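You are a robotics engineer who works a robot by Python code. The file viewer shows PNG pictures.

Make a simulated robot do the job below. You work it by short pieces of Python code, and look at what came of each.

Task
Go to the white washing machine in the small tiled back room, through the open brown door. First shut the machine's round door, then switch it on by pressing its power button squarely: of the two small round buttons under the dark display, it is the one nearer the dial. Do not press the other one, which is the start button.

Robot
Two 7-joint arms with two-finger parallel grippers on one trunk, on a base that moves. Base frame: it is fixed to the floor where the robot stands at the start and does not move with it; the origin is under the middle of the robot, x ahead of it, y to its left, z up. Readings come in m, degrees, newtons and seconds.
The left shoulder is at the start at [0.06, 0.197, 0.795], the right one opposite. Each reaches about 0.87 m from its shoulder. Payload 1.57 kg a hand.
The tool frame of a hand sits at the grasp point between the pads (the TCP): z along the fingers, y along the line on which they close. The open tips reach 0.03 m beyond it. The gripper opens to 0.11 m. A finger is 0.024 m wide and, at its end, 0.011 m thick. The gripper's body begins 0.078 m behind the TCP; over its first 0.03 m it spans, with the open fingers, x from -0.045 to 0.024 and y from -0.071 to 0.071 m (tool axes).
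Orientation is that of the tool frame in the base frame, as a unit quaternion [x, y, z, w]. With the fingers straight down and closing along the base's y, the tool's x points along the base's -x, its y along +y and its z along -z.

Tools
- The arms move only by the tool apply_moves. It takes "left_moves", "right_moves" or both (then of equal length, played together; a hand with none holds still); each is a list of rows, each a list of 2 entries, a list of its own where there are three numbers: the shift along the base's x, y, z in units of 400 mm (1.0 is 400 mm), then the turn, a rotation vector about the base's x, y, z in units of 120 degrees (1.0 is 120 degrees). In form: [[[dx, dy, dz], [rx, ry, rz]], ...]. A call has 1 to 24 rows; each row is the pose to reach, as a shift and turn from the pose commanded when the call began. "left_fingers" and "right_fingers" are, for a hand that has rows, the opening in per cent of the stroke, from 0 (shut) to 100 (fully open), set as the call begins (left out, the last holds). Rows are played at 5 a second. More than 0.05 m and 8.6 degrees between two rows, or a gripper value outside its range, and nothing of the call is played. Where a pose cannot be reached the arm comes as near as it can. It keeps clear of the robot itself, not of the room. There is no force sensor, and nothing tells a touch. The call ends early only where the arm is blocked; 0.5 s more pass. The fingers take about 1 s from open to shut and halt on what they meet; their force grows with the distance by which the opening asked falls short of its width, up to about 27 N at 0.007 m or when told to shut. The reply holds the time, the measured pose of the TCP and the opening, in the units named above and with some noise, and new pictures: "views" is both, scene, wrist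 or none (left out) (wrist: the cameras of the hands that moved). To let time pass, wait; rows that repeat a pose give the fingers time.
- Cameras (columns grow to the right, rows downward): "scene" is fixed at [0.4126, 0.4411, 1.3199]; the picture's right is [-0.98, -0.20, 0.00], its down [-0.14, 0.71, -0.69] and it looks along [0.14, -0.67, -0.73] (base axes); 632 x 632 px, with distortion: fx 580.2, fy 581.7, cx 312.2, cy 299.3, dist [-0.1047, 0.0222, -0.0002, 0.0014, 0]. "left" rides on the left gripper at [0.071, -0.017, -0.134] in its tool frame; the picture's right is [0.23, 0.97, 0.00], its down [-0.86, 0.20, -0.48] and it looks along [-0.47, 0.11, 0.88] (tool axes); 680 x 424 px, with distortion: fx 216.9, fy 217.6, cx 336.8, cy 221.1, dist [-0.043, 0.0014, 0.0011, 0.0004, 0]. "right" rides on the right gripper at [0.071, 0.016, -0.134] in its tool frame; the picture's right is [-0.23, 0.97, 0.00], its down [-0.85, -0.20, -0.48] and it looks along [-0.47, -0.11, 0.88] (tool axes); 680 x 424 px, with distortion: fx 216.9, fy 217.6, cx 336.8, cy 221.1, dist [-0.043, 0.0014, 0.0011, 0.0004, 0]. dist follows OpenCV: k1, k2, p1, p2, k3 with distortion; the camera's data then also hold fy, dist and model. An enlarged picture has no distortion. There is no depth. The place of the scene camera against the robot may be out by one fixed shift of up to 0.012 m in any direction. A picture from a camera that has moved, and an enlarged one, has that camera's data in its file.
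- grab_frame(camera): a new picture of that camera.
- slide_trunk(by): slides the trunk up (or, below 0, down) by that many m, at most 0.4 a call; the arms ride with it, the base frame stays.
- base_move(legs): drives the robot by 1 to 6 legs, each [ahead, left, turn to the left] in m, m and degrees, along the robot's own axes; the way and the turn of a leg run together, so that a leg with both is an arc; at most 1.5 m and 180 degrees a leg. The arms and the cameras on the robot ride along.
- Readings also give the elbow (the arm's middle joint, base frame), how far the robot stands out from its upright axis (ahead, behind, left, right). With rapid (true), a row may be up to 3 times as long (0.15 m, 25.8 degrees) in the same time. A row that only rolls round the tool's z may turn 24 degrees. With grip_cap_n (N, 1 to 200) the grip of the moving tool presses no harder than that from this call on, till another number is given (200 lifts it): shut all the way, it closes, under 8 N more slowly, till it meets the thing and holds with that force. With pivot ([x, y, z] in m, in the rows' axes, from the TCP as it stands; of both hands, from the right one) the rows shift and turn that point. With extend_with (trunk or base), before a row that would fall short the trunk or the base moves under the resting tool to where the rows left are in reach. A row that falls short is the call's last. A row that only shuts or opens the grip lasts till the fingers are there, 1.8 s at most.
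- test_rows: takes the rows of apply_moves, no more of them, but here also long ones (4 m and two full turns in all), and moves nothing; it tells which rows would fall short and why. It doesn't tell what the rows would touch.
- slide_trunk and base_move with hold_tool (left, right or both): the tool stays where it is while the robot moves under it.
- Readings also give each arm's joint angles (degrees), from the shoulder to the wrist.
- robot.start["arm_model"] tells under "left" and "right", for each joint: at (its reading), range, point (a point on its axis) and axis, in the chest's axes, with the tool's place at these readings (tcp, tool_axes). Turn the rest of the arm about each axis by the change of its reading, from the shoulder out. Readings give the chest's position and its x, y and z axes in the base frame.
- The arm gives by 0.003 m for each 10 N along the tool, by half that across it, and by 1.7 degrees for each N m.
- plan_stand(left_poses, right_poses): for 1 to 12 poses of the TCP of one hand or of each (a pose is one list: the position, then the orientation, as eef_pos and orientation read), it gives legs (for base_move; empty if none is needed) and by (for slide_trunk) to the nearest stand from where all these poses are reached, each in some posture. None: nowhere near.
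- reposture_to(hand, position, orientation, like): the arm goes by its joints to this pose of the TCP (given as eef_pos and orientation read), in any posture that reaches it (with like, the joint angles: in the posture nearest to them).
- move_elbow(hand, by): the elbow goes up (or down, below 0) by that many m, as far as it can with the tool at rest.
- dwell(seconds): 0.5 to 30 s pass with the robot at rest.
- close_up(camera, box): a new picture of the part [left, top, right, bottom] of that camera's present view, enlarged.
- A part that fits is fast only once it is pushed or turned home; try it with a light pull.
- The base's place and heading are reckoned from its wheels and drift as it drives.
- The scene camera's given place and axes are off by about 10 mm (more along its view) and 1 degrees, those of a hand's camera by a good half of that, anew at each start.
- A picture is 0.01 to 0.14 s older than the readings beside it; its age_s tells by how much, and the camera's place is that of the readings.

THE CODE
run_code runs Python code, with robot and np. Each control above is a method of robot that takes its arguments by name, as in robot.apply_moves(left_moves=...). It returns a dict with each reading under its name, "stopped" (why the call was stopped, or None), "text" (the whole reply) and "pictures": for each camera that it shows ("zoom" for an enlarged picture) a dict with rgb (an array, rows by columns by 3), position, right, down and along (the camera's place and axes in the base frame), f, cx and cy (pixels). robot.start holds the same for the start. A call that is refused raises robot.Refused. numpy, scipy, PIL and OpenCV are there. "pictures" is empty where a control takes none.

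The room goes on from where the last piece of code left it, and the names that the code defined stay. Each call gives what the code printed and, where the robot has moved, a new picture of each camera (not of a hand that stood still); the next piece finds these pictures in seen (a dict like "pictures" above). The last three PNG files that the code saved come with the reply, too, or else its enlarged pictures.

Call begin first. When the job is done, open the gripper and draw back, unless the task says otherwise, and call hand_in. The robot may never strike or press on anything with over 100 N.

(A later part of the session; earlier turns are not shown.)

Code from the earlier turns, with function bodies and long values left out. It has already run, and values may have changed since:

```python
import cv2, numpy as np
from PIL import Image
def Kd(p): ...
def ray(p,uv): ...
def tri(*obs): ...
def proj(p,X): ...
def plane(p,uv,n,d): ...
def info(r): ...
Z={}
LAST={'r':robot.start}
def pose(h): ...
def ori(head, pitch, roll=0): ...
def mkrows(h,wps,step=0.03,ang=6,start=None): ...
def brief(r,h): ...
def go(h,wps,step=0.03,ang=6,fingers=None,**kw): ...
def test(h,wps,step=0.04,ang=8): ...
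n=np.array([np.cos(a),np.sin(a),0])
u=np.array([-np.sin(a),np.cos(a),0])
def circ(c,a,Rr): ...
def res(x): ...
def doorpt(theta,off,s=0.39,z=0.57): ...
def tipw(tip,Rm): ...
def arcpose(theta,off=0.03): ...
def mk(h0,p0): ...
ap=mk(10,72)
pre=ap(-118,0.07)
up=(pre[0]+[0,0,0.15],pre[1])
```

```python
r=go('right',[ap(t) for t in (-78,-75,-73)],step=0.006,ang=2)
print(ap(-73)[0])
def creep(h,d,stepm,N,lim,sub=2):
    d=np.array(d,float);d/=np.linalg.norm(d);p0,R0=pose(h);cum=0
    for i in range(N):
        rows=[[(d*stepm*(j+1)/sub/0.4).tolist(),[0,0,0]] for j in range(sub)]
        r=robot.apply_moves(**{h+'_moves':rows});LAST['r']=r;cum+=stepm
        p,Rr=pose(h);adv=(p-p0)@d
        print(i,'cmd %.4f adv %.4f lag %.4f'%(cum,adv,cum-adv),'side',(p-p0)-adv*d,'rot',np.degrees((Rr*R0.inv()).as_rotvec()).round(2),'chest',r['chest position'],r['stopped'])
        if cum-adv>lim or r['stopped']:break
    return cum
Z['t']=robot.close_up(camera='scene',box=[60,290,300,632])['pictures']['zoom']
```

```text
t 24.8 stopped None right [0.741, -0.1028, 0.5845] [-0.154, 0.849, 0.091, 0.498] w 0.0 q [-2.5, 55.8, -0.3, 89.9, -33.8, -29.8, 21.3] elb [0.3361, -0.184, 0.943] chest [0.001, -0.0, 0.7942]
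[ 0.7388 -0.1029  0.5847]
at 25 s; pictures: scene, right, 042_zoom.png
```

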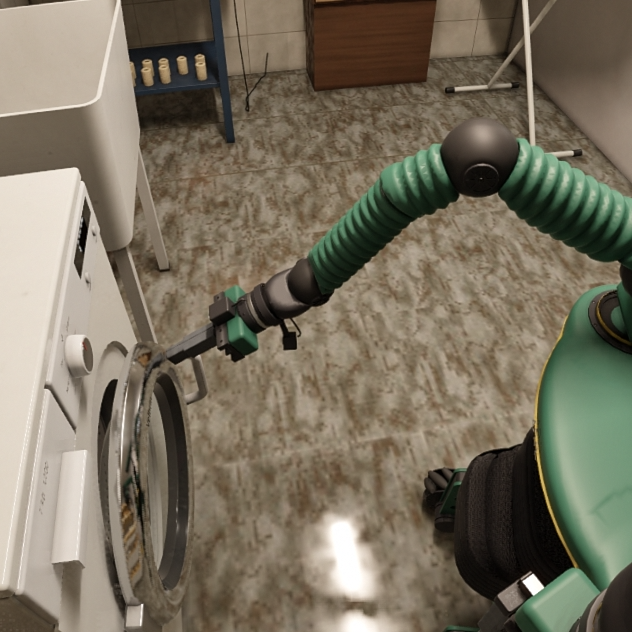

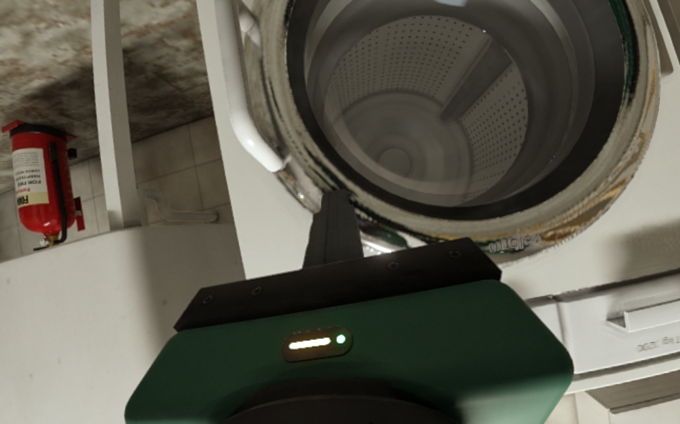

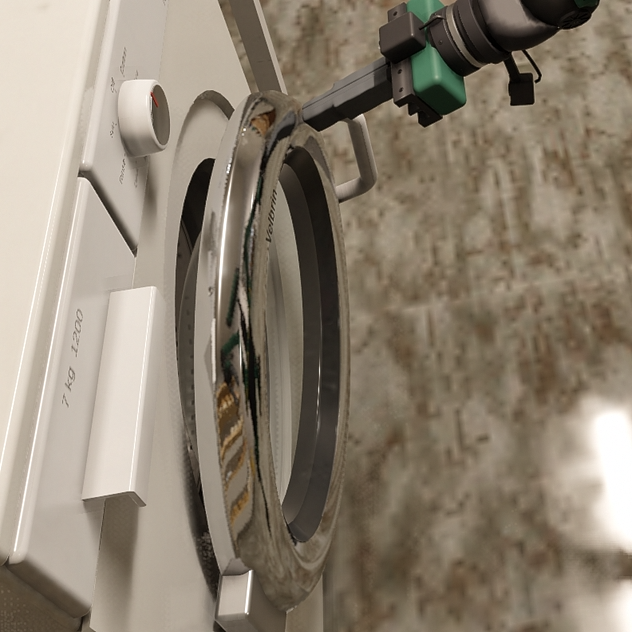

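```python
dd=np.array([np.cos(np.radians(19)),np.sin(np.radians(19)),0])
creep('right',dd,0.004,12,0.004)
Z['t']=robot.close_up(camera='scene',box=[60,290,300,632])['pictures']['zoom']
```

```text
0 cmd 0.0040 adv 0.0034 lag 0.0006 side [-0.0002  0.0006  0.0003] rot [0. 0. 0.] chest [0.0011, -0.0, 0.7942] None
1 cmd 0.0080 adv 0.0060 lag 0.0020 side [-0.0002  0.0005 -0.0004] rot [-0.02  0.1   0.01] chest [0.0011, -0.0, 0.7942] None
2 cmd 0.0120 adv 0.0094 lag 0.0026 side [-0.0002  0.0006  0.0009] rot [0. 0. 0.] chest [0.0011, -0.0, 0.7942] None
3 cmd 0.0160 adv 0.0137 lag 0.0023 side [-0.      0.0001 -0.0002] rot [0. 0. 0.] chest [0.0011, -0.0, 0.7942] None
4 cmd 0.0200 adv 0.0177 lag 0.0023 side [-0.0002  0.0006 -0.0012] rot [0. 0. 0.] chest [0.0011, -0.0, 0.7942] None
5 cmd 0.0240 adv 0.0218 lag 0.0022 side [-0.0003  0.0009  0.0004] rot [0. 0. 0.] chest [0.0011, -0.0, 0.7942] None
6 cmd 0.0280 adv 0.0252 lag 0.0028 side [-0.0001  0.0004 -0.0005] rot [0. 0. 0.] chest [0.0011, -0.0, 0.7942] None
7 cmd 0.0320 adv 0.0286 lag 0.0034 side [ 0.0003 -0.001  -0.0013] rot [-0.04 -0.01 -0.15] chest [0.0011, -0.0, 0.7942] None
8 cmd 0.0360 adv 0.0331 lag 0.0029 side [ 0.0001 -0.0002 -0.0003] rot [-0.04 -0.01 -0.15] chest [0.0007, -0.0001, 0.7942] None
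9 cmd 0.0400 adv 0.0331 lag 0.0069 side [ 0.0001 -0.0002 -0.0003] rot [-0.07  0.09  0.11] chest [-0.0001, -0.0012, 0.7931] None
at 32 s; pictures: scene, right, 054_zoom.png
```

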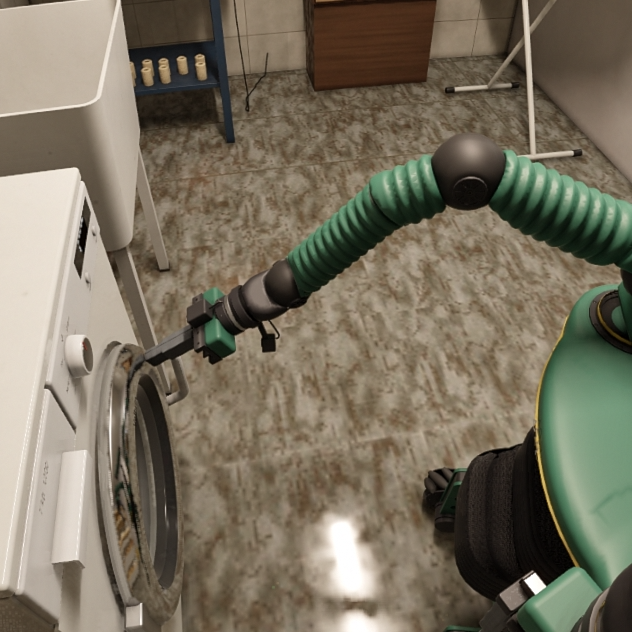

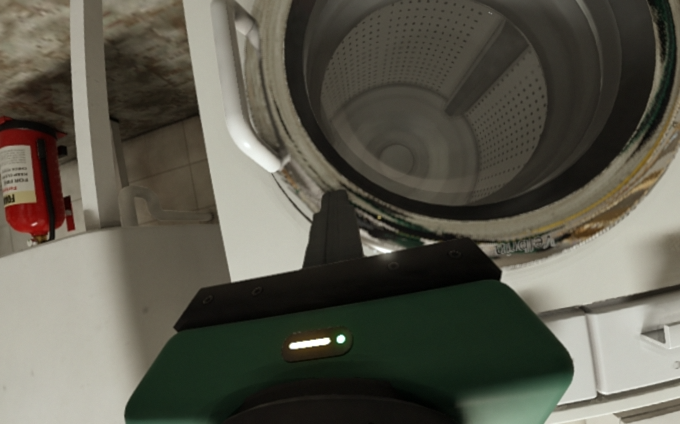

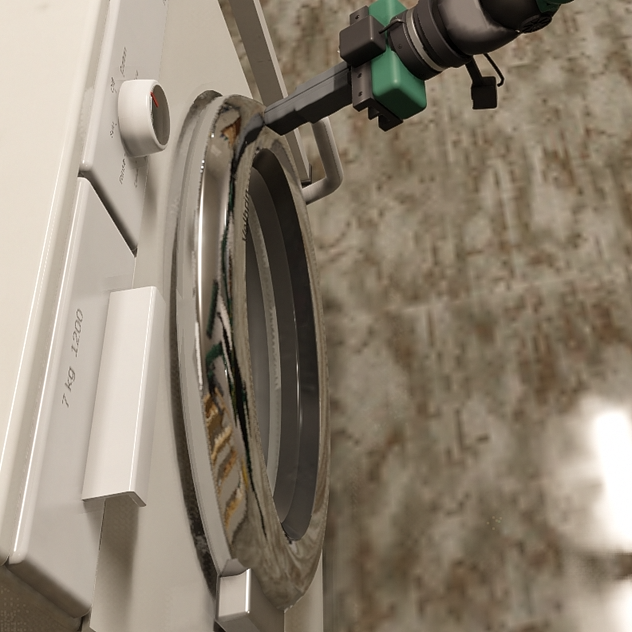

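```python
print(pose('right')[0])
Zb=Z['t']
creep('right',dd,0.002,3,0.02,sub=1)
print(pose('right')[0],LAST['r']['robot x, y, heading'])
Z['t']=robot.close_up(camera='scene',box=[60,290,300,632])['pictures']['zoom']
```

```text
[ 0.7724 -0.0922  0.5842]
0 cmd 0.0020 adv 0.0000 lag 0.0020 side [0. 0. 0.] rot [0.1  0.02 0.06] chest [-0.0005, -0.0012, 0.7931] None
1 cmd 0.0040 adv 0.0000 lag 0.0040 side [0.     0.     0.0001] rot [-0.03  0.15 -0.01] chest [0.0003, 0.0004, 0.7932] None
2 cmd 0.0060 adv 0.0001 lag 0.0059 side [ 0.     -0.      0.0002] rot [-0.1   0.3  -0.17] chest [-0.0001, 0.0002, 0.7932] None
[ 0.7725 -0.0922  0.5844] [0.0004, 0.0005, -0.0]
at 33 s; pictures: scene, 059_zoom.png
```

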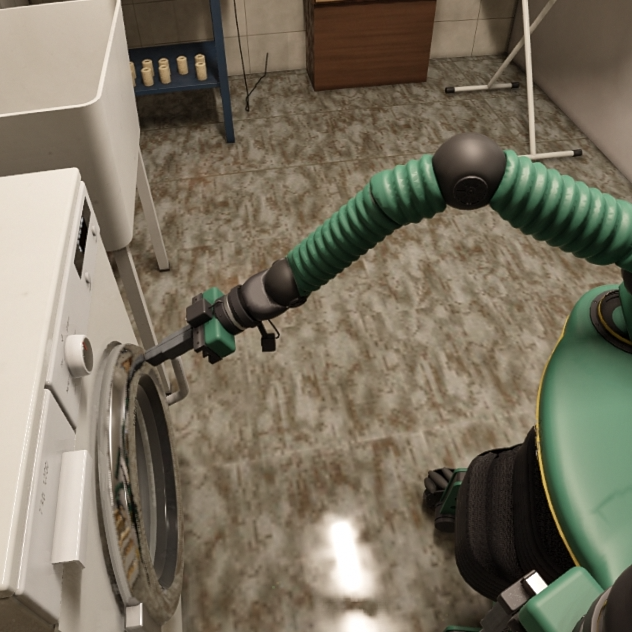

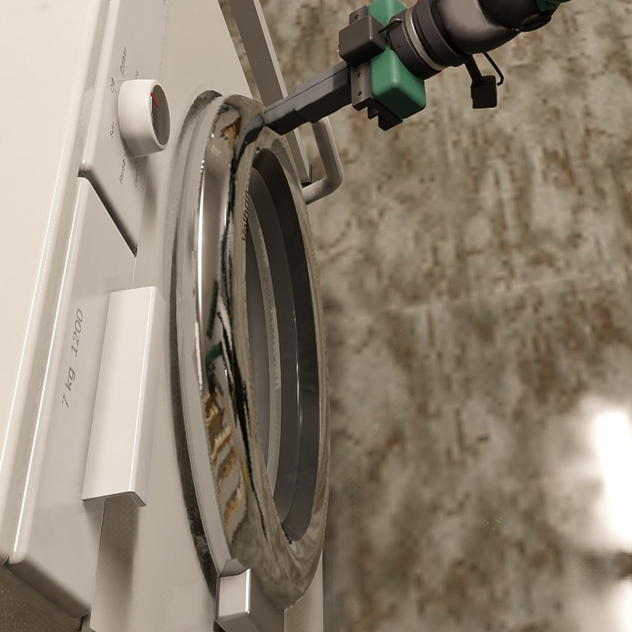

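```python
Zb=Z['t']
rows=[[(-dd*x/0.4).tolist(),[0,0,0]] for x in (0.005,0.01,0.02,0.035,0.05,0.07,0.09)]
r=robot.apply_moves(right_moves=rows);LAST['r']=r;brief(r,'right')
LAST['r']=robot.dwell(seconds=2)
Z['t']=robot.close_up(camera='scene',box=[60,290,300,632])['pictures']['zoom']
a=cv2.cvtColor(Zb['rgb'],cv2.COLOR_RGB2GRAY).astype(np.float32);b=cv2.cvtColor(Z['t']['rgb'],cv2.COLOR_RGB2GRAY).astype(np.float32)
for nm,(x0,y0,x1,y1) in dict(handle=(295,160,350,215),dial=(110,70,180,165),ring=(290,250,345,450)).items():
    t=a[y0:y1,x0:x1];m=cv2.matchTemplate(b[y0-10:y1+10,x0-10:x1+10],t,cv2.TM_CCOEFF_NORMED);print(nm,np.array(cv2.minMaxLoc(m)[3])-10,m.max())
```

```text
t 35.1 stopped None right [0.6944, -0.1179, 0.5858] [-0.153, 0.849, 0.09, 0.498] w 0.0 q [-3.6, 50.5, -3.7, 102.4, -31.0, -37.3, 18.5] elb [0.326, -0.1856, 0.9638] chest [0.0021, -0.0011, 0.7938]
handle [0 0] 0.9715251
dial [0 0] 0.9956816
ring [0 0] 0.9848408
at 37 s; pictures: scene, right, 063_zoom.png
```

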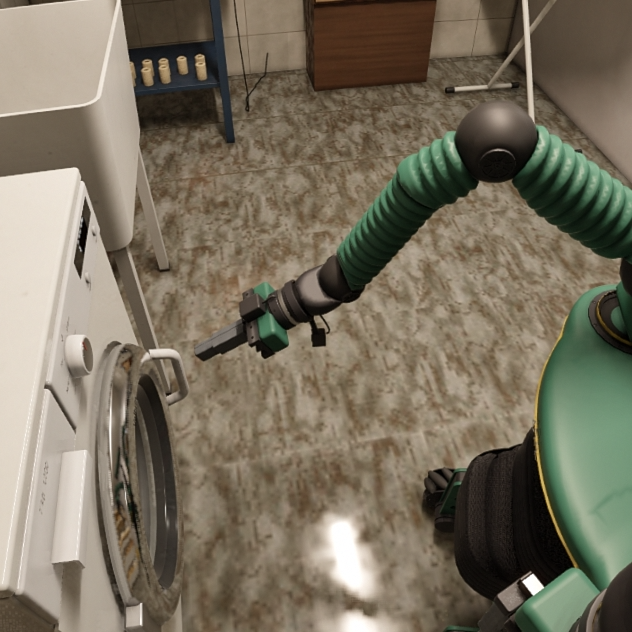

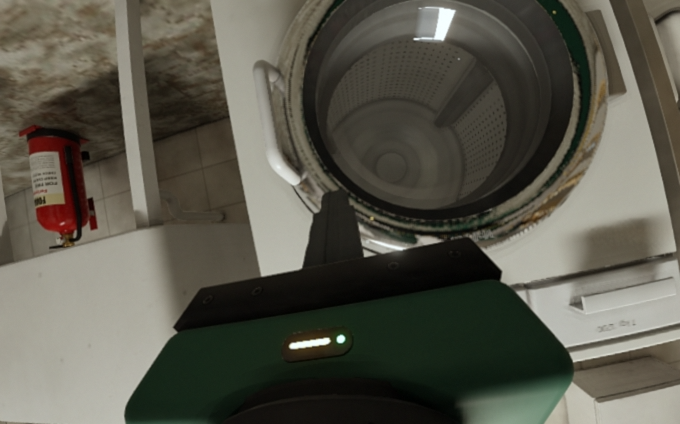

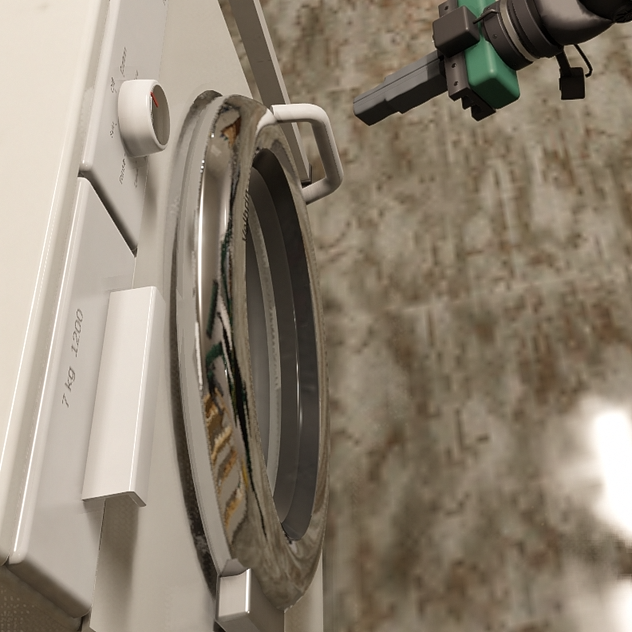

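```python
Bt=np.array([0.84,-0.068,0.76])
Rp=ori(21.5,0)
w1=tipw(Bt-0.13*n+[0,0,-0.06],ori(21.5,10)); w2=tipw(Bt-0.11*n,Rp)
print(robot.test_rows(right_moves=mkrows('right',[w1,w2,tipw(Bt+0.01*n,Rp)]))['text'])
r=go('right',[w1,w2],step=0.02,ang=4)
V=[]
V.append(robot.close_up(camera='right',box=[240,80,440,210])['pictures']['zoom'])
```

```text
every row is in reach
t 39.6 stopped None right [0.7112, -0.1191, 0.7603] [-0.131, 0.695, 0.128, 0.695] w 0.0 q [-0.1, 40.9, -1.7, 107.3, -25.7, -61.3, 13.9] elb [0.2885, -0.1976, 1.0083] chest [0.0019, -0.0011, 0.7938]
at 40 s; pictures: scene, right, 067_zoom.png
```

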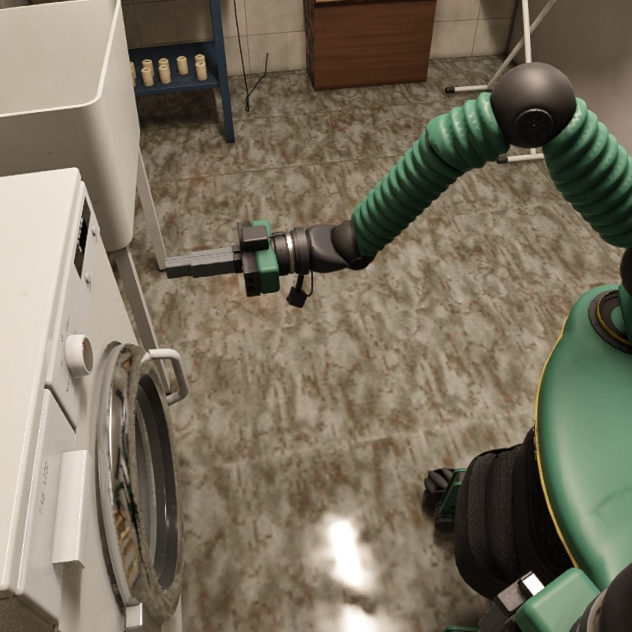

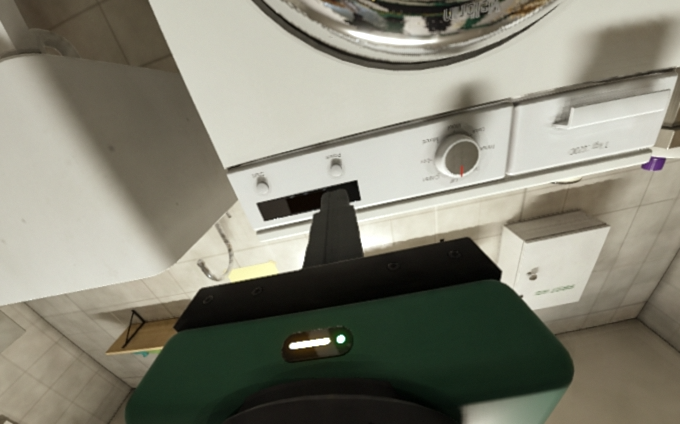

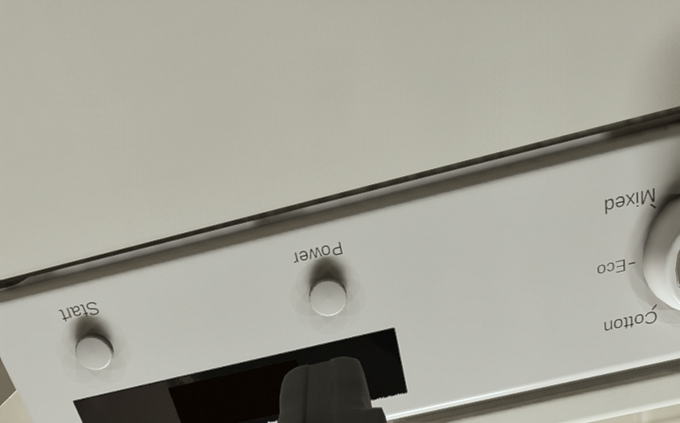

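```python
def zoomat(cam,X,hw=100,hh=62):
    p=robot.grab_frame(camera=cam)['pictures'][cam]
    uv=proj(p,X)[0];x0=int(max(0,uv[0]-hw));y0=int(max(0,uv[1]-hh))
    return robot.close_up(camera=cam,box=[x0,y0,x0+2*hw,y0+2*hh])['pictures']['zoom']
ctr=Bt-0.03*u+[0,0,0.015]
r=go('right',[tipw(Bt-0.09*n+0.05*u+[0,0,0.08],Rp)],step=0.02);robot.dwell(seconds=0.5)
V.append(zoomat('right',ctr,130,81))
r=go('right',[tipw(Bt-0.09*n-0.09*u+[0,0,0.06],Rp)],step=0.02);robot.dwell(seconds=0.5)
V.append(zoomat('right',ctr,130,81))
```

```text
t 40.9 stopped None right [0.7129, -0.0642, 0.8393] [-0.131, 0.695, 0.133, 0.694] w 0.0 q [-5.1, 30.9, 0.7, 105.9, -21.3, -48.8, 14.2] elb [0.2483, -0.1803, 1.0426] chest [0.0018, -0.0009, 0.7938]
t 43.6 stopped None right [0.7581, -0.1983, 0.8172] [-0.132, 0.695, 0.134, 0.694] w 0.0 q [9.4, 41.0, -1.9, 92.2, -42.4, -52.7, 30.7] elb [0.2877, -0.2357, 1.004] chest [0.0021, -0.0014, 0.7938]
at 44 s; pictures: scene, right, 072_zoom.png, 076_zoom.png
```

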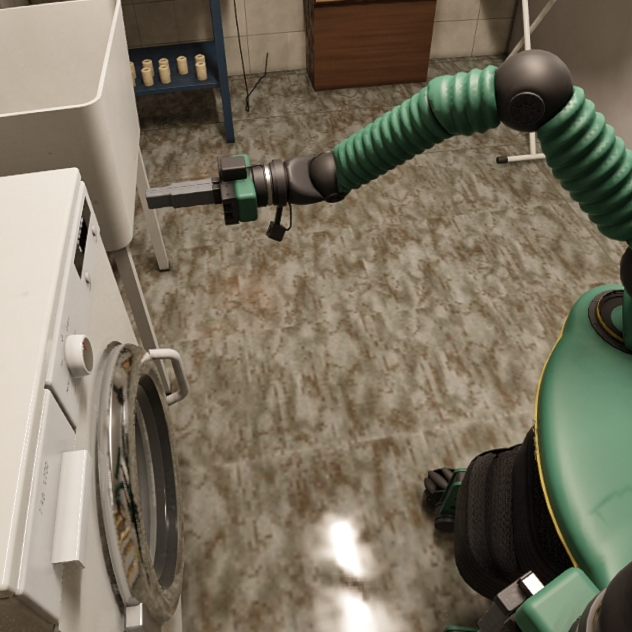

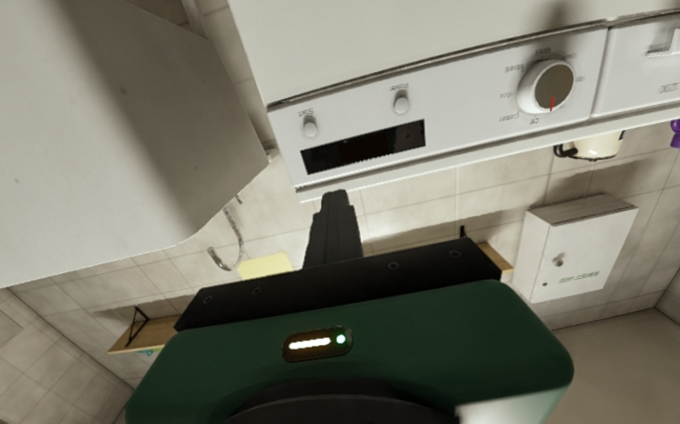

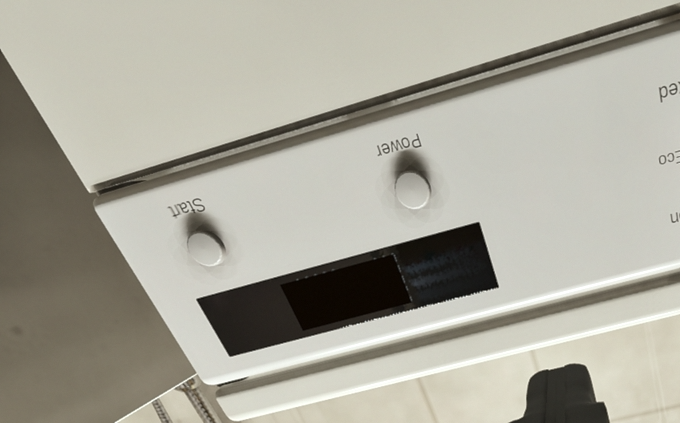

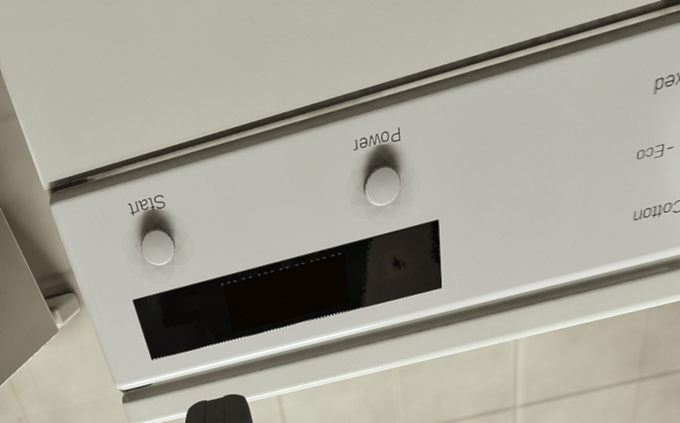

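```python
pts=dict(power=[(328,298),(411.5,190),(382.5,186)],start=[(93.5,353),(204,249),(157,247)],
 dLB=[(395,328),(480,222),(438.5,220)],dLT=[(407.5,392),(498.5,287),(441.5,288)],dRB=[(73.5,401),(196.5,298),(133,299.5)],dRT=[None,(229,356),(152,359)])
X={}
for k,l in pts.items():
    X[k],e=tri(*[(V[i],uv) for i,uv in enumerate(l) if uv]);print(k,X[k],e,'n,u',round(X[k]@n,4),round(X[k]@u,4))
d=X['dLB']-X['dRB'];print('heading',np.degrees(np.arctan2(d[1],d[0]))-90)
for a,b in(('dLT','dLB'),('dRT','dRB')):
    d=X[a]-X[b];print('tilt',np.degrees(np.arctan2(d@n,d[2])),d)
p,Rr=pose('right')
cs=np.array([p+Rr.apply([x,y,0.03]) for x in(0.012,-0.012) for y in(-0.011,0,0.011)])
print(proj(V[2],cs))
Z['tip']=robot.close_up(camera='right',box=[280,160,394,231])['pictures']['zoom']
print(proj(Z['tip'],cs))
```

```text
power [ 0.8535 -0.067   0.7656] [0.0008, 0.0008, 0.0005] n,u 0.7696 -0.3751
start [ 0.8917 -0.166   0.7665] [0.001, 0.0009, 0.0007] n,u 0.7688 -0.4812
dLB [ 0.8484 -0.0416  0.7862] [0.0007, 0.0007, 0.0005] n,u 0.7741 -0.3496
dLT [ 0.848  -0.0417  0.8174] [0.0009, 0.0009, 0.0003] n,u 0.7738 -0.3496
dRB [ 0.9017 -0.1826  0.787 ] [0.0008, 0.0006, 0.0005] n,u 0.772 -0.5003
dRT [ 0.9006 -0.1829  0.8182] [0.0006, 0.0006] n,u 0.7709 -0.5002
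heading 20.703128803164333
tilt -0.6574404541218977 [-0.0003 -0.0001  0.0313]
tilt -2.0176581857432576 [-0.0011 -0.0003  0.0311]
[[180.7348 399.8146]
 [213.2563 392.5684]
 [246.245  385.2182]
 [198.9685 462.8184]
 [229.6239 456.4371]
 [260.6926 449.9698]]
[[236.6661 187.9012]
 [315.8935 170.2484]
 [396.2593 152.3419]
 [281.0863 341.3885]
 [355.7677 325.8427]
 [431.4561 310.0874]]
at 44 s; pictures: 078_zoom.png
```

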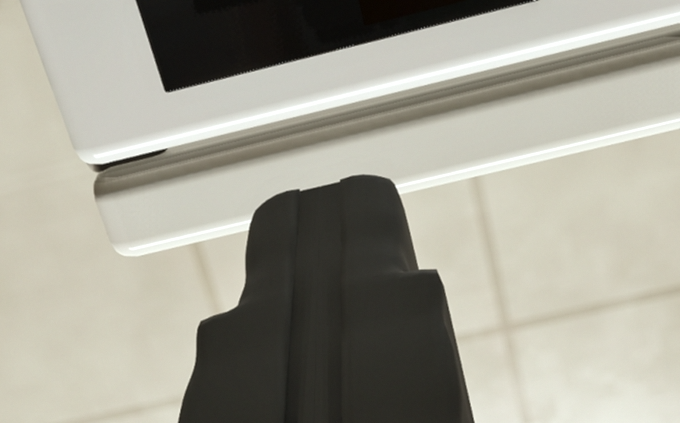

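```python
a=np.radians(21.2);n=np.array([np.cos(a),np.sin(a),0]);u=np.array([-np.sin(a),np.cos(a),0])
Bt=X['power'].copy();Rp=ori(21.2,0)
r=go('right',[tipw(Bt-0.07*n,Rp)],step=0.02)
r=go('right',[tipw(Bt-0.022*n,Rp)],step=0.008);LAST['r']=robot.dwell(seconds=0.5)
p,Rr=pose('right');tip=p+Rr.apply([0,0,0.03]);print('tip-button n,u,z',(tip-Bt)@n,(tip-Bt)@u,(tip-Bt)[2])
V.append(robot.close_up(camera='right',box=[270,130,400,211])['pictures']['zoom'])
print(proj(V[-1],Bt))
Z['sb']=robot.close_up(camera='scene',box=[50,190,170,310])['pictures']['zoom']
print(proj(Z['sb'],[Bt,tip]))
```

```text
t 46.1 stopped None right [0.7605, -0.1006, 0.7676] [-0.131, 0.693, 0.128, 0.697] w 0.0 q [-1.5, 46.2, -0.9, 94.2, -25.4, -54.0, 16.1] elb [0.31, -0.1913, 0.9842] chest [0.0022, -0.0011, 0.7937]
t 47.7 stopped None right [0.8083, -0.0859, 0.765] [-0.131, 0.695, 0.132, 0.695] w 0.0 q [-2.5, 53.0, 0.0, 80.1, -26.5, -46.4, 19.0] elb [0.3271, -0.1848, 0.9505] chest [0.0023, -0.001, 0.7937]
tip-button n,u,z -0.019218667637161988 -0.0012715477536741583 -0.00047436532381195384
[[345.6545 333.6981]]
[[153.3262 410.1105]
 [225.698  400.1823]]
at 48 s; pictures: scene, right, 082_zoom.png, 083_zoom.png
```

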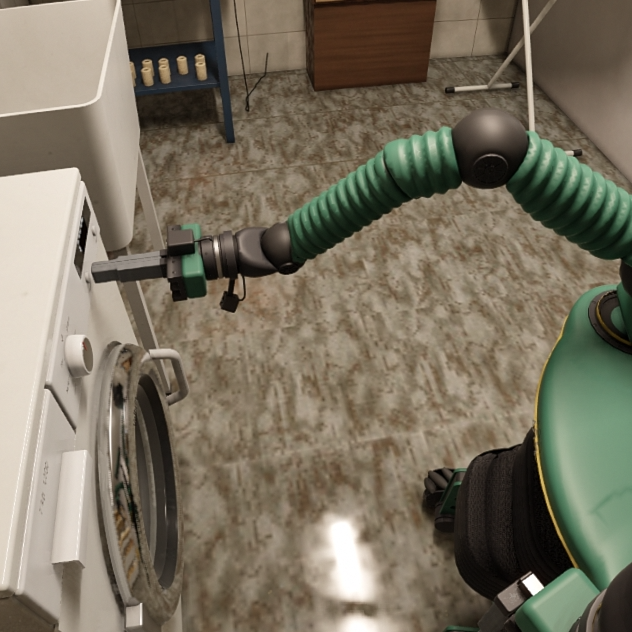

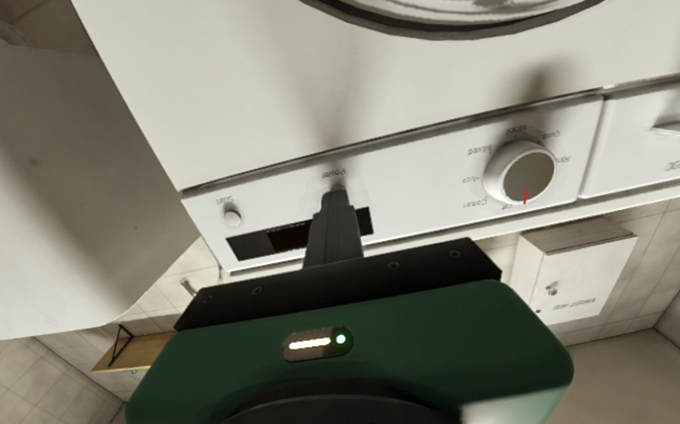

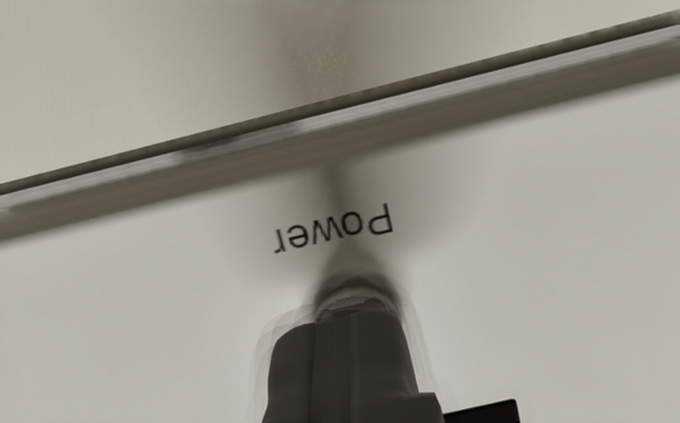

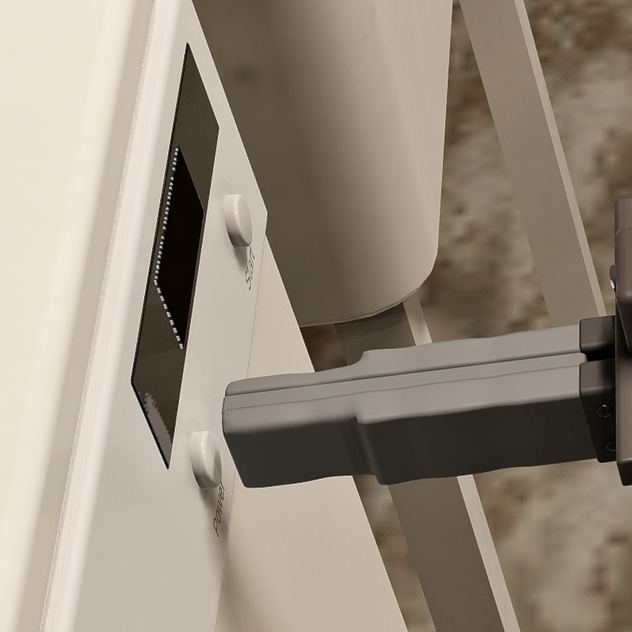

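```python
rows=[[(-n*x/0.4).tolist(),[0,0,0]] for x in (0.0075,0.015)]
r=robot.apply_moves(right_moves=rows);LAST['r']=robot.dwell(seconds=1.0);brief(LAST['r'],'right')
robot.grab_frame(camera='right')
Z['h']=robot.close_up(camera='right',box=[280,150,394,221])['pictures']['zoom']
Z['sb2']=robot.close_up(camera='scene',box=[55,215,161,321])['pictures']['zoom']
Image.fromarray(Z['h']['rgb'][100:320,230:450]).resize((880,880),Image.BICUBIC).point(lambda v:int(255*(v/255)**0.7)).save('h.png')
Image.fromarray(Z['sb2']['rgb'][240:460,150:370]).resize((880,880),Image.BICUBIC).save('s.png')
```

```text
t 50.0 stopped None right [0.7936, -0.0907, 0.7672] [-0.131, 0.695, 0.13, 0.695] w 0.0 q [-2.2, 50.8, -0.2, 84.5, -26.1, -48.5, 18.2] elb [0.3247, -0.1885, 0.9632] chest [0.0022, -0.0011, 0.7937]
at 50 s; pictures: scene, right, h.png, s.png
```

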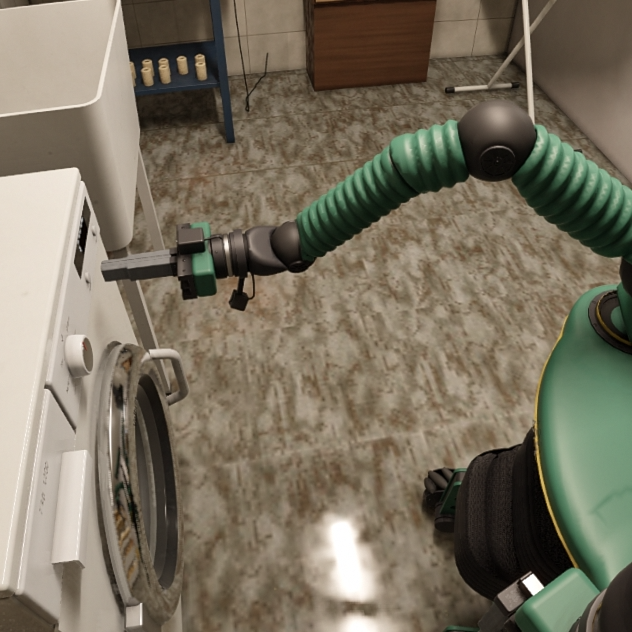

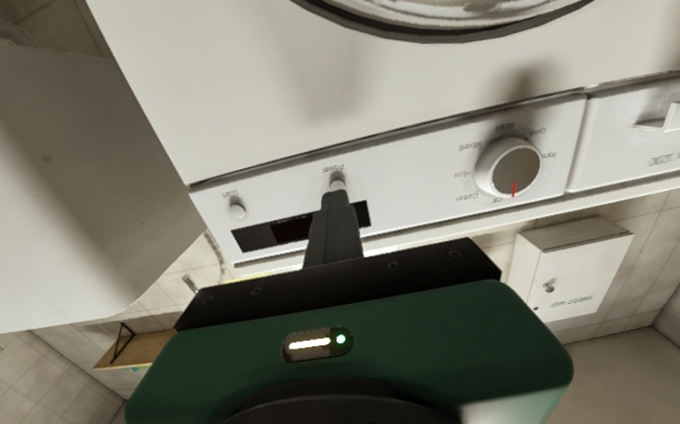

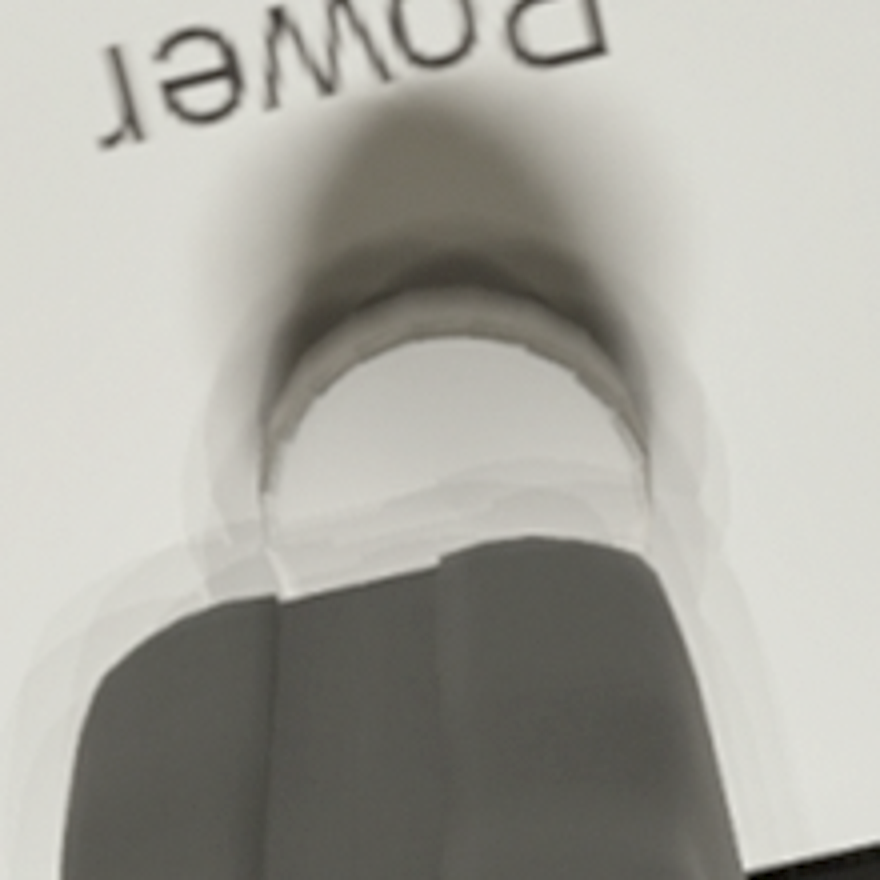

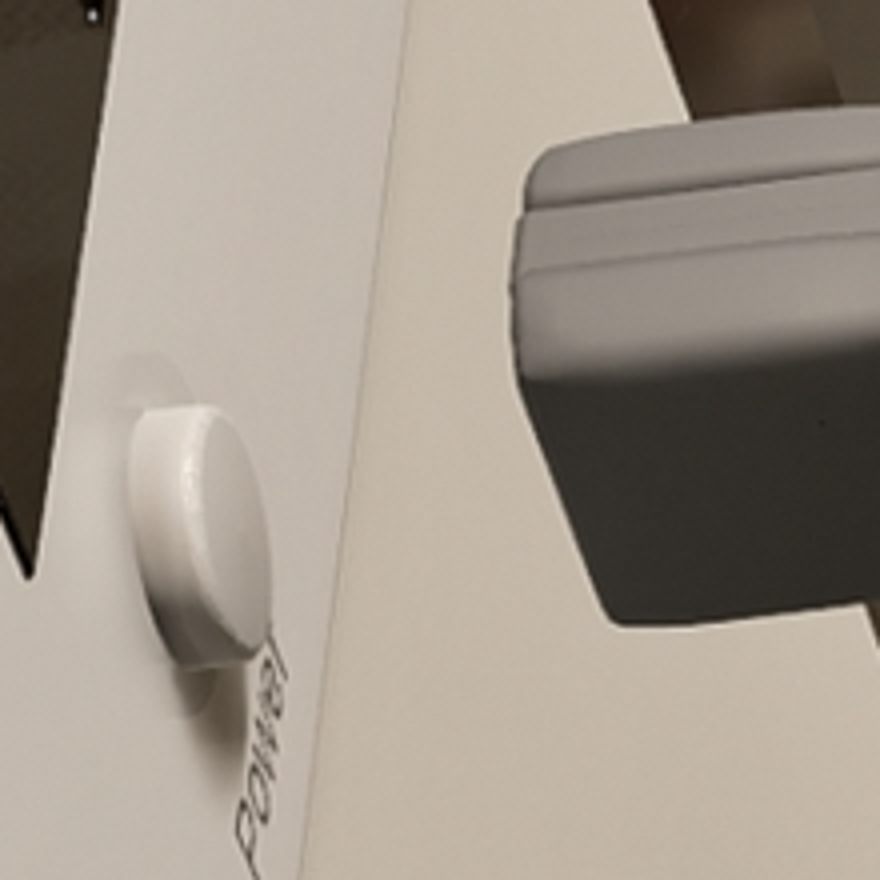

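```python
b,e1=tri((Z['h'],(344,233.75)),(Z['sb2'],(208,373.25)))
tl,e2=tri((Z['h'],(320,245.75)),(Z['sb2'],(302.75,361.75)))
D=b-(tl+[0,0,0.011]);print(b,e1,tl,e2);print('button - tip centre: n,u,z',D@n,D@u,D[2])
p,Rr=pose('right');tip=p+Rr.apply([0,0,0.03]);print('tip',tip,'by hand cam only',(Bt-tip)@n,(Bt-tip)@u,(Bt-tip)[2])
# second way: keep the tip at its known place and use only image differences
from scipy.optimize import least_squares
tlk=tip+[0,0,-0.011]
def rs(x):
    Bx=tip+x
    return np.r_[(proj(Z['h'],Bx)-proj(Z['h'],tlk))[0]-(np.array([344,233.75])-[320,245.75]),(proj(Z['sb2'],Bx)-proj(Z['sb2'],tlk))[0]-(np.array([208,373.25])-[302.75,361.75])]
f=least_squares(rs,[0.02,0,0]);print(f.x@n,f.x@u,f.x[2],f.fun)
```

```text
[ 0.8371 -0.0673  0.7581] [0.0063, 0.0063] [ 0.8189 -0.0779  0.7529] [0.0044, 0.0044]
button - tip centre: n,u,z 0.02078900522914866 0.003238113314186086 -0.005818951141864037
tip [ 0.8216 -0.0798  0.7672] by hand cam only 0.034436998234172816 0.00040991335319671106 -0.0016099764142551987
0.020507304927647196 0.002739345256436136 -0.005385466972494284 [  3.4555  -5.654    1.7623 -10.6915]
at 50 s; pictures: none, as the robot has not moved
```

```python
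def rel(h,v,N=2,hold=0):
    v=np.array(v,float);rows=[[(v*(j+1)/N/0.4).tolist(),[0,0,0]] for j in range(N)];rows+=[rows[-1]]*hold
    r=robot.apply_moves(**{h+'_moves':rows});LAST['r']=r;return r
rel('right',0.003*u+[0,0,-0.0055]);rel('right',0.014*n,N=4)
LAST['r']=robot.dwell(seconds=1.0);brief(LAST['r'],'right')
Z['h']=robot.close_up(camera='right',box=[280,150,394,221])['pictures']['zoom']
Z['sb2']=robot.close_up(camera='scene',box=[55,215,161,321])['pictures']['zoom']
Image.fromarray(Z['h']['rgb'][100:320,230:450]).resize((880,880),Image.BICUBIC).point(lambda v:int(255*(v/255)**0.7)).save('h.png')
Image.fromarray(Z['sb2']['rgb'][240:460,150:370]).resize((880,880),Image.BICUBIC).save('s.png')
```

```text
t 52.9 stopped None right [0.8045, -0.0849, 0.7619] [-0.131, 0.695, 0.131, 0.695] w 0.0 q [-2.7, 53.1, 0.0, 80.9, -25.8, -47.1, 18.2] elb [0.329, -0.1848, 0.955] chest [0.0022, -0.001, 0.7937]
at 53 s; pictures: scene, right, h.png, s.png
```

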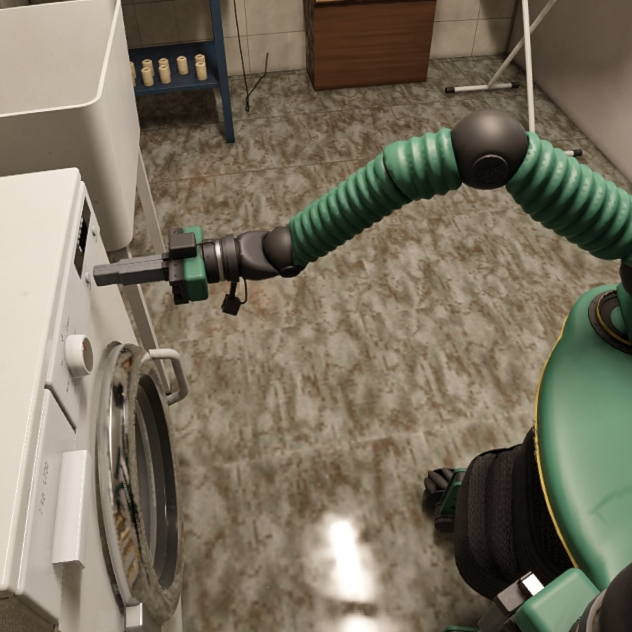

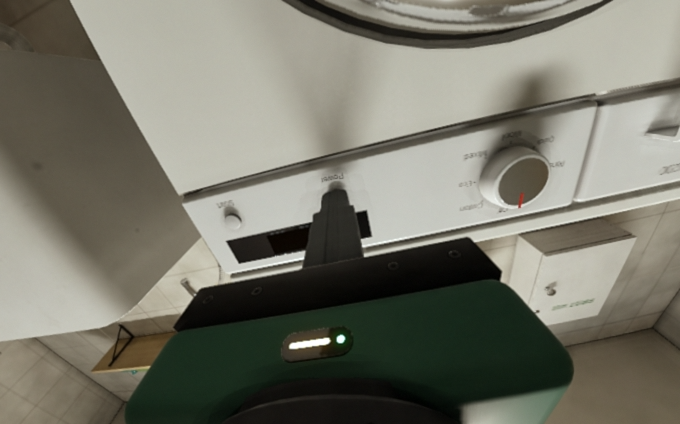

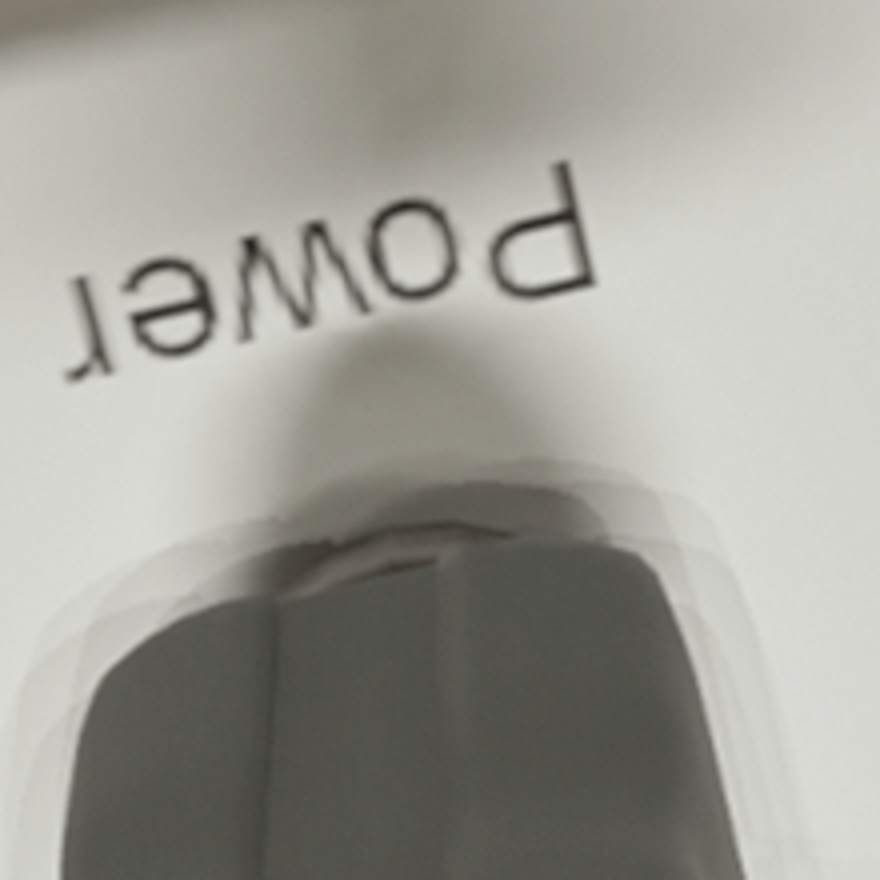

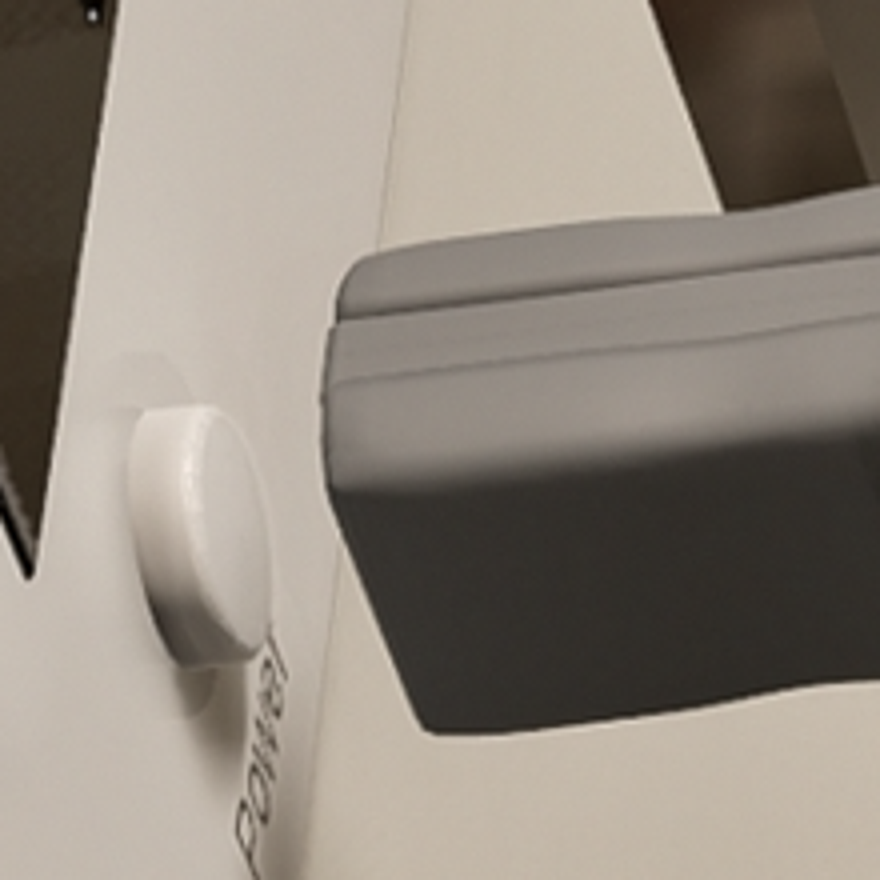

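```python
rel('right',0.001*u+[0,0,-0.0015],N=1)
rel('right',0.005*n,N=3,hold=1)
p0,_=pose('right');print(p0)
def look():
    return robot.close_up(camera='scene',box=[50,190,170,310])['pictures']['zoom']['rgb']
ims=[look()];cum=0
for i in range(6):
    r=rel('right',0.0015*n,N=1);cum+=0.0015
    p,_=pose('right');ims.append(look())
    ch=np.abs(ims[-1][150:340,150:205].astype(float)-ims[0][150:340,150:205]).mean()
    print(i,'cmd %.4f adv %.4f'%(cum,(p-p0)@n),'u %.4f z %.4f'%((p-p0)@u,(p-p0)[2]),'display change %.1f'%ch,r['stopped'])
    if cum-(p-p0)@n>0.004 or ch>8:break
Image.fromarray(np.hstack([im[100:560,120:300] for im in ims])).save('seq.png')
```

```text
[ 0.8092 -0.0828  0.7603]
0 cmd 0.0015 adv 0.0022 u -0.0002 z -0.0009 display change 0.8 None
1 cmd 0.0030 adv 0.0043 u 0.0010 z -0.0006 display change 0.8 None
2 cmd 0.0045 adv 0.0046 u 0.0010 z -0.0005 display change 38.8 None
at 56 s; pictures: scene, right, seq.png
```

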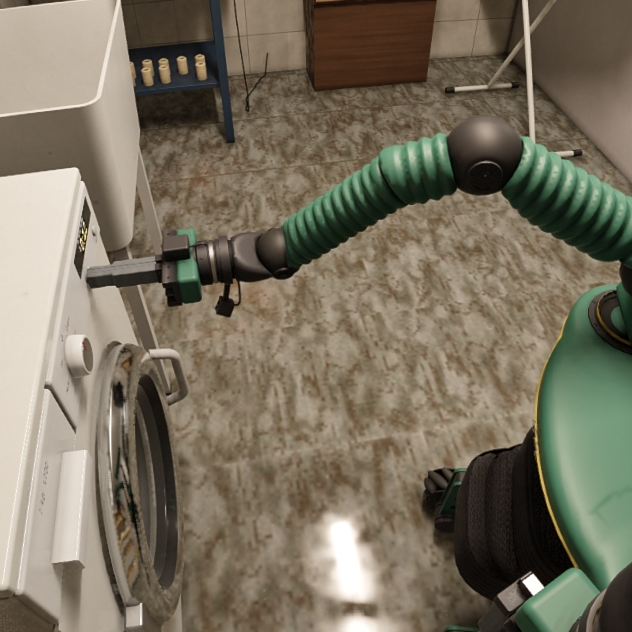

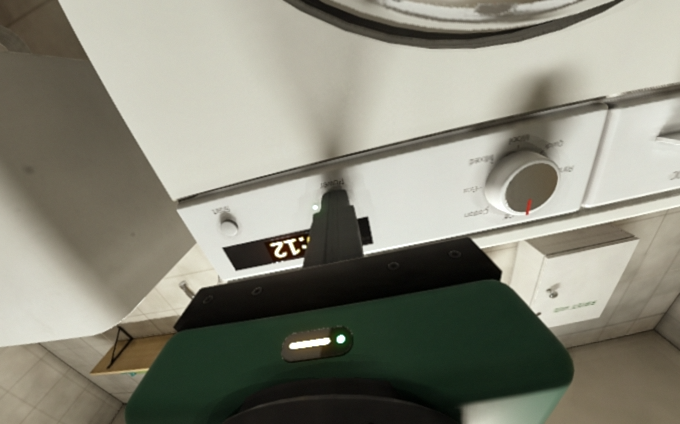

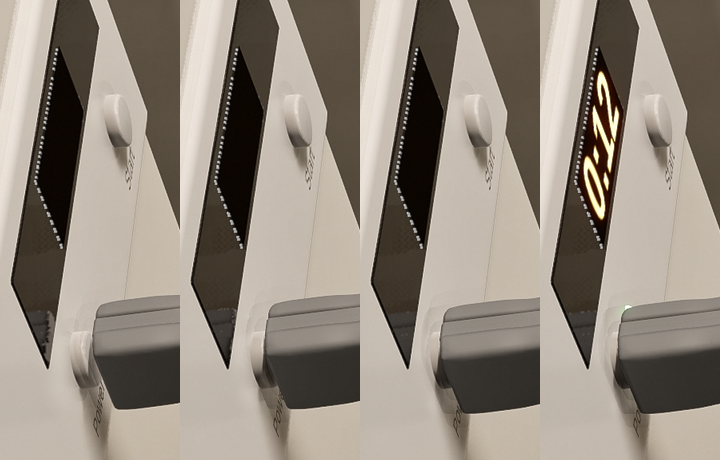

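```python
rel('right',-0.04*n,N=4)
p,Rr=pose('right')
r=go('right',[(p-0.09*n+[0,0,0.03],ori(21,10)),([0.58,-0.18,0.84],ori(20,35))],step=0.02,ang=4)
r=robot.apply_moves(right_moves=[[[0,0,0],[0,0,0]]]*3,right_fingers=100);LAST['r']=robot.dwell(seconds=4);brief(LAST['r'],'right')
Z['t']=robot.close_up(camera='scene',box=[60,290,300,632])['pictures']['zoom']
a=cv2.cvtColor(Zb['rgb'],cv2.COLOR_RGB2GRAY).astype(np.float32);b=cv2.cvtColor(Z['t']['rgb'],cv2.COLOR_RGB2GRAY).astype(np.float32)
for nm,(x0,y0,x1,y1) in dict(handle=(295,160,350,215),dial=(110,70,180,165),ring=(290,250,345,450)).items():
    t=a[y0:y1,x0:x1];m=cv2.matchTemplate(b[y0-10:y1+10,x0-10:x1+10],t,cv2.TM_CCOEFF_NORMED);print(nm,np.array(cv2.minMaxLoc(m)[3])-10,m.max())
z=robot.close_up(camera='right',box=[250,0,600,260])['pictures']['zoom']
Image.fromarray(z['rgb'][::-1,::-1]).save('front.png');Image.fromarray(Z['t']['rgb']).save('side.png')
```

```text
t 60.1 stopped None right [0.5816, -0.18, 0.8405] [-0.154, 0.873, 0.081, 0.455] w 0.0 q [9.8, 2.9, 1.2, 116.7, -110.1, -24.8, 94.5] elb [0.111, -0.2032, 1.1036] chest [0.0017, -0.0013, 0.7937]
t 65.9 stopped None right [0.5805, -0.1802, 0.8413] [-0.155, 0.875, 0.082, 0.452] w 0.1099 q [9.8, 2.8, 1.1, 116.5, -111.2, -24.9, 95.7] elb [0.111, -0.2032, 1.1036] chest [0.0016, -0.0012, 0.7937]
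handle [0 0] 0.96814877
dial [0 0] 0.9927217
ring [0 0] 0.9775109
at 66 s; pictures: scene, right, front.png, side.png
```

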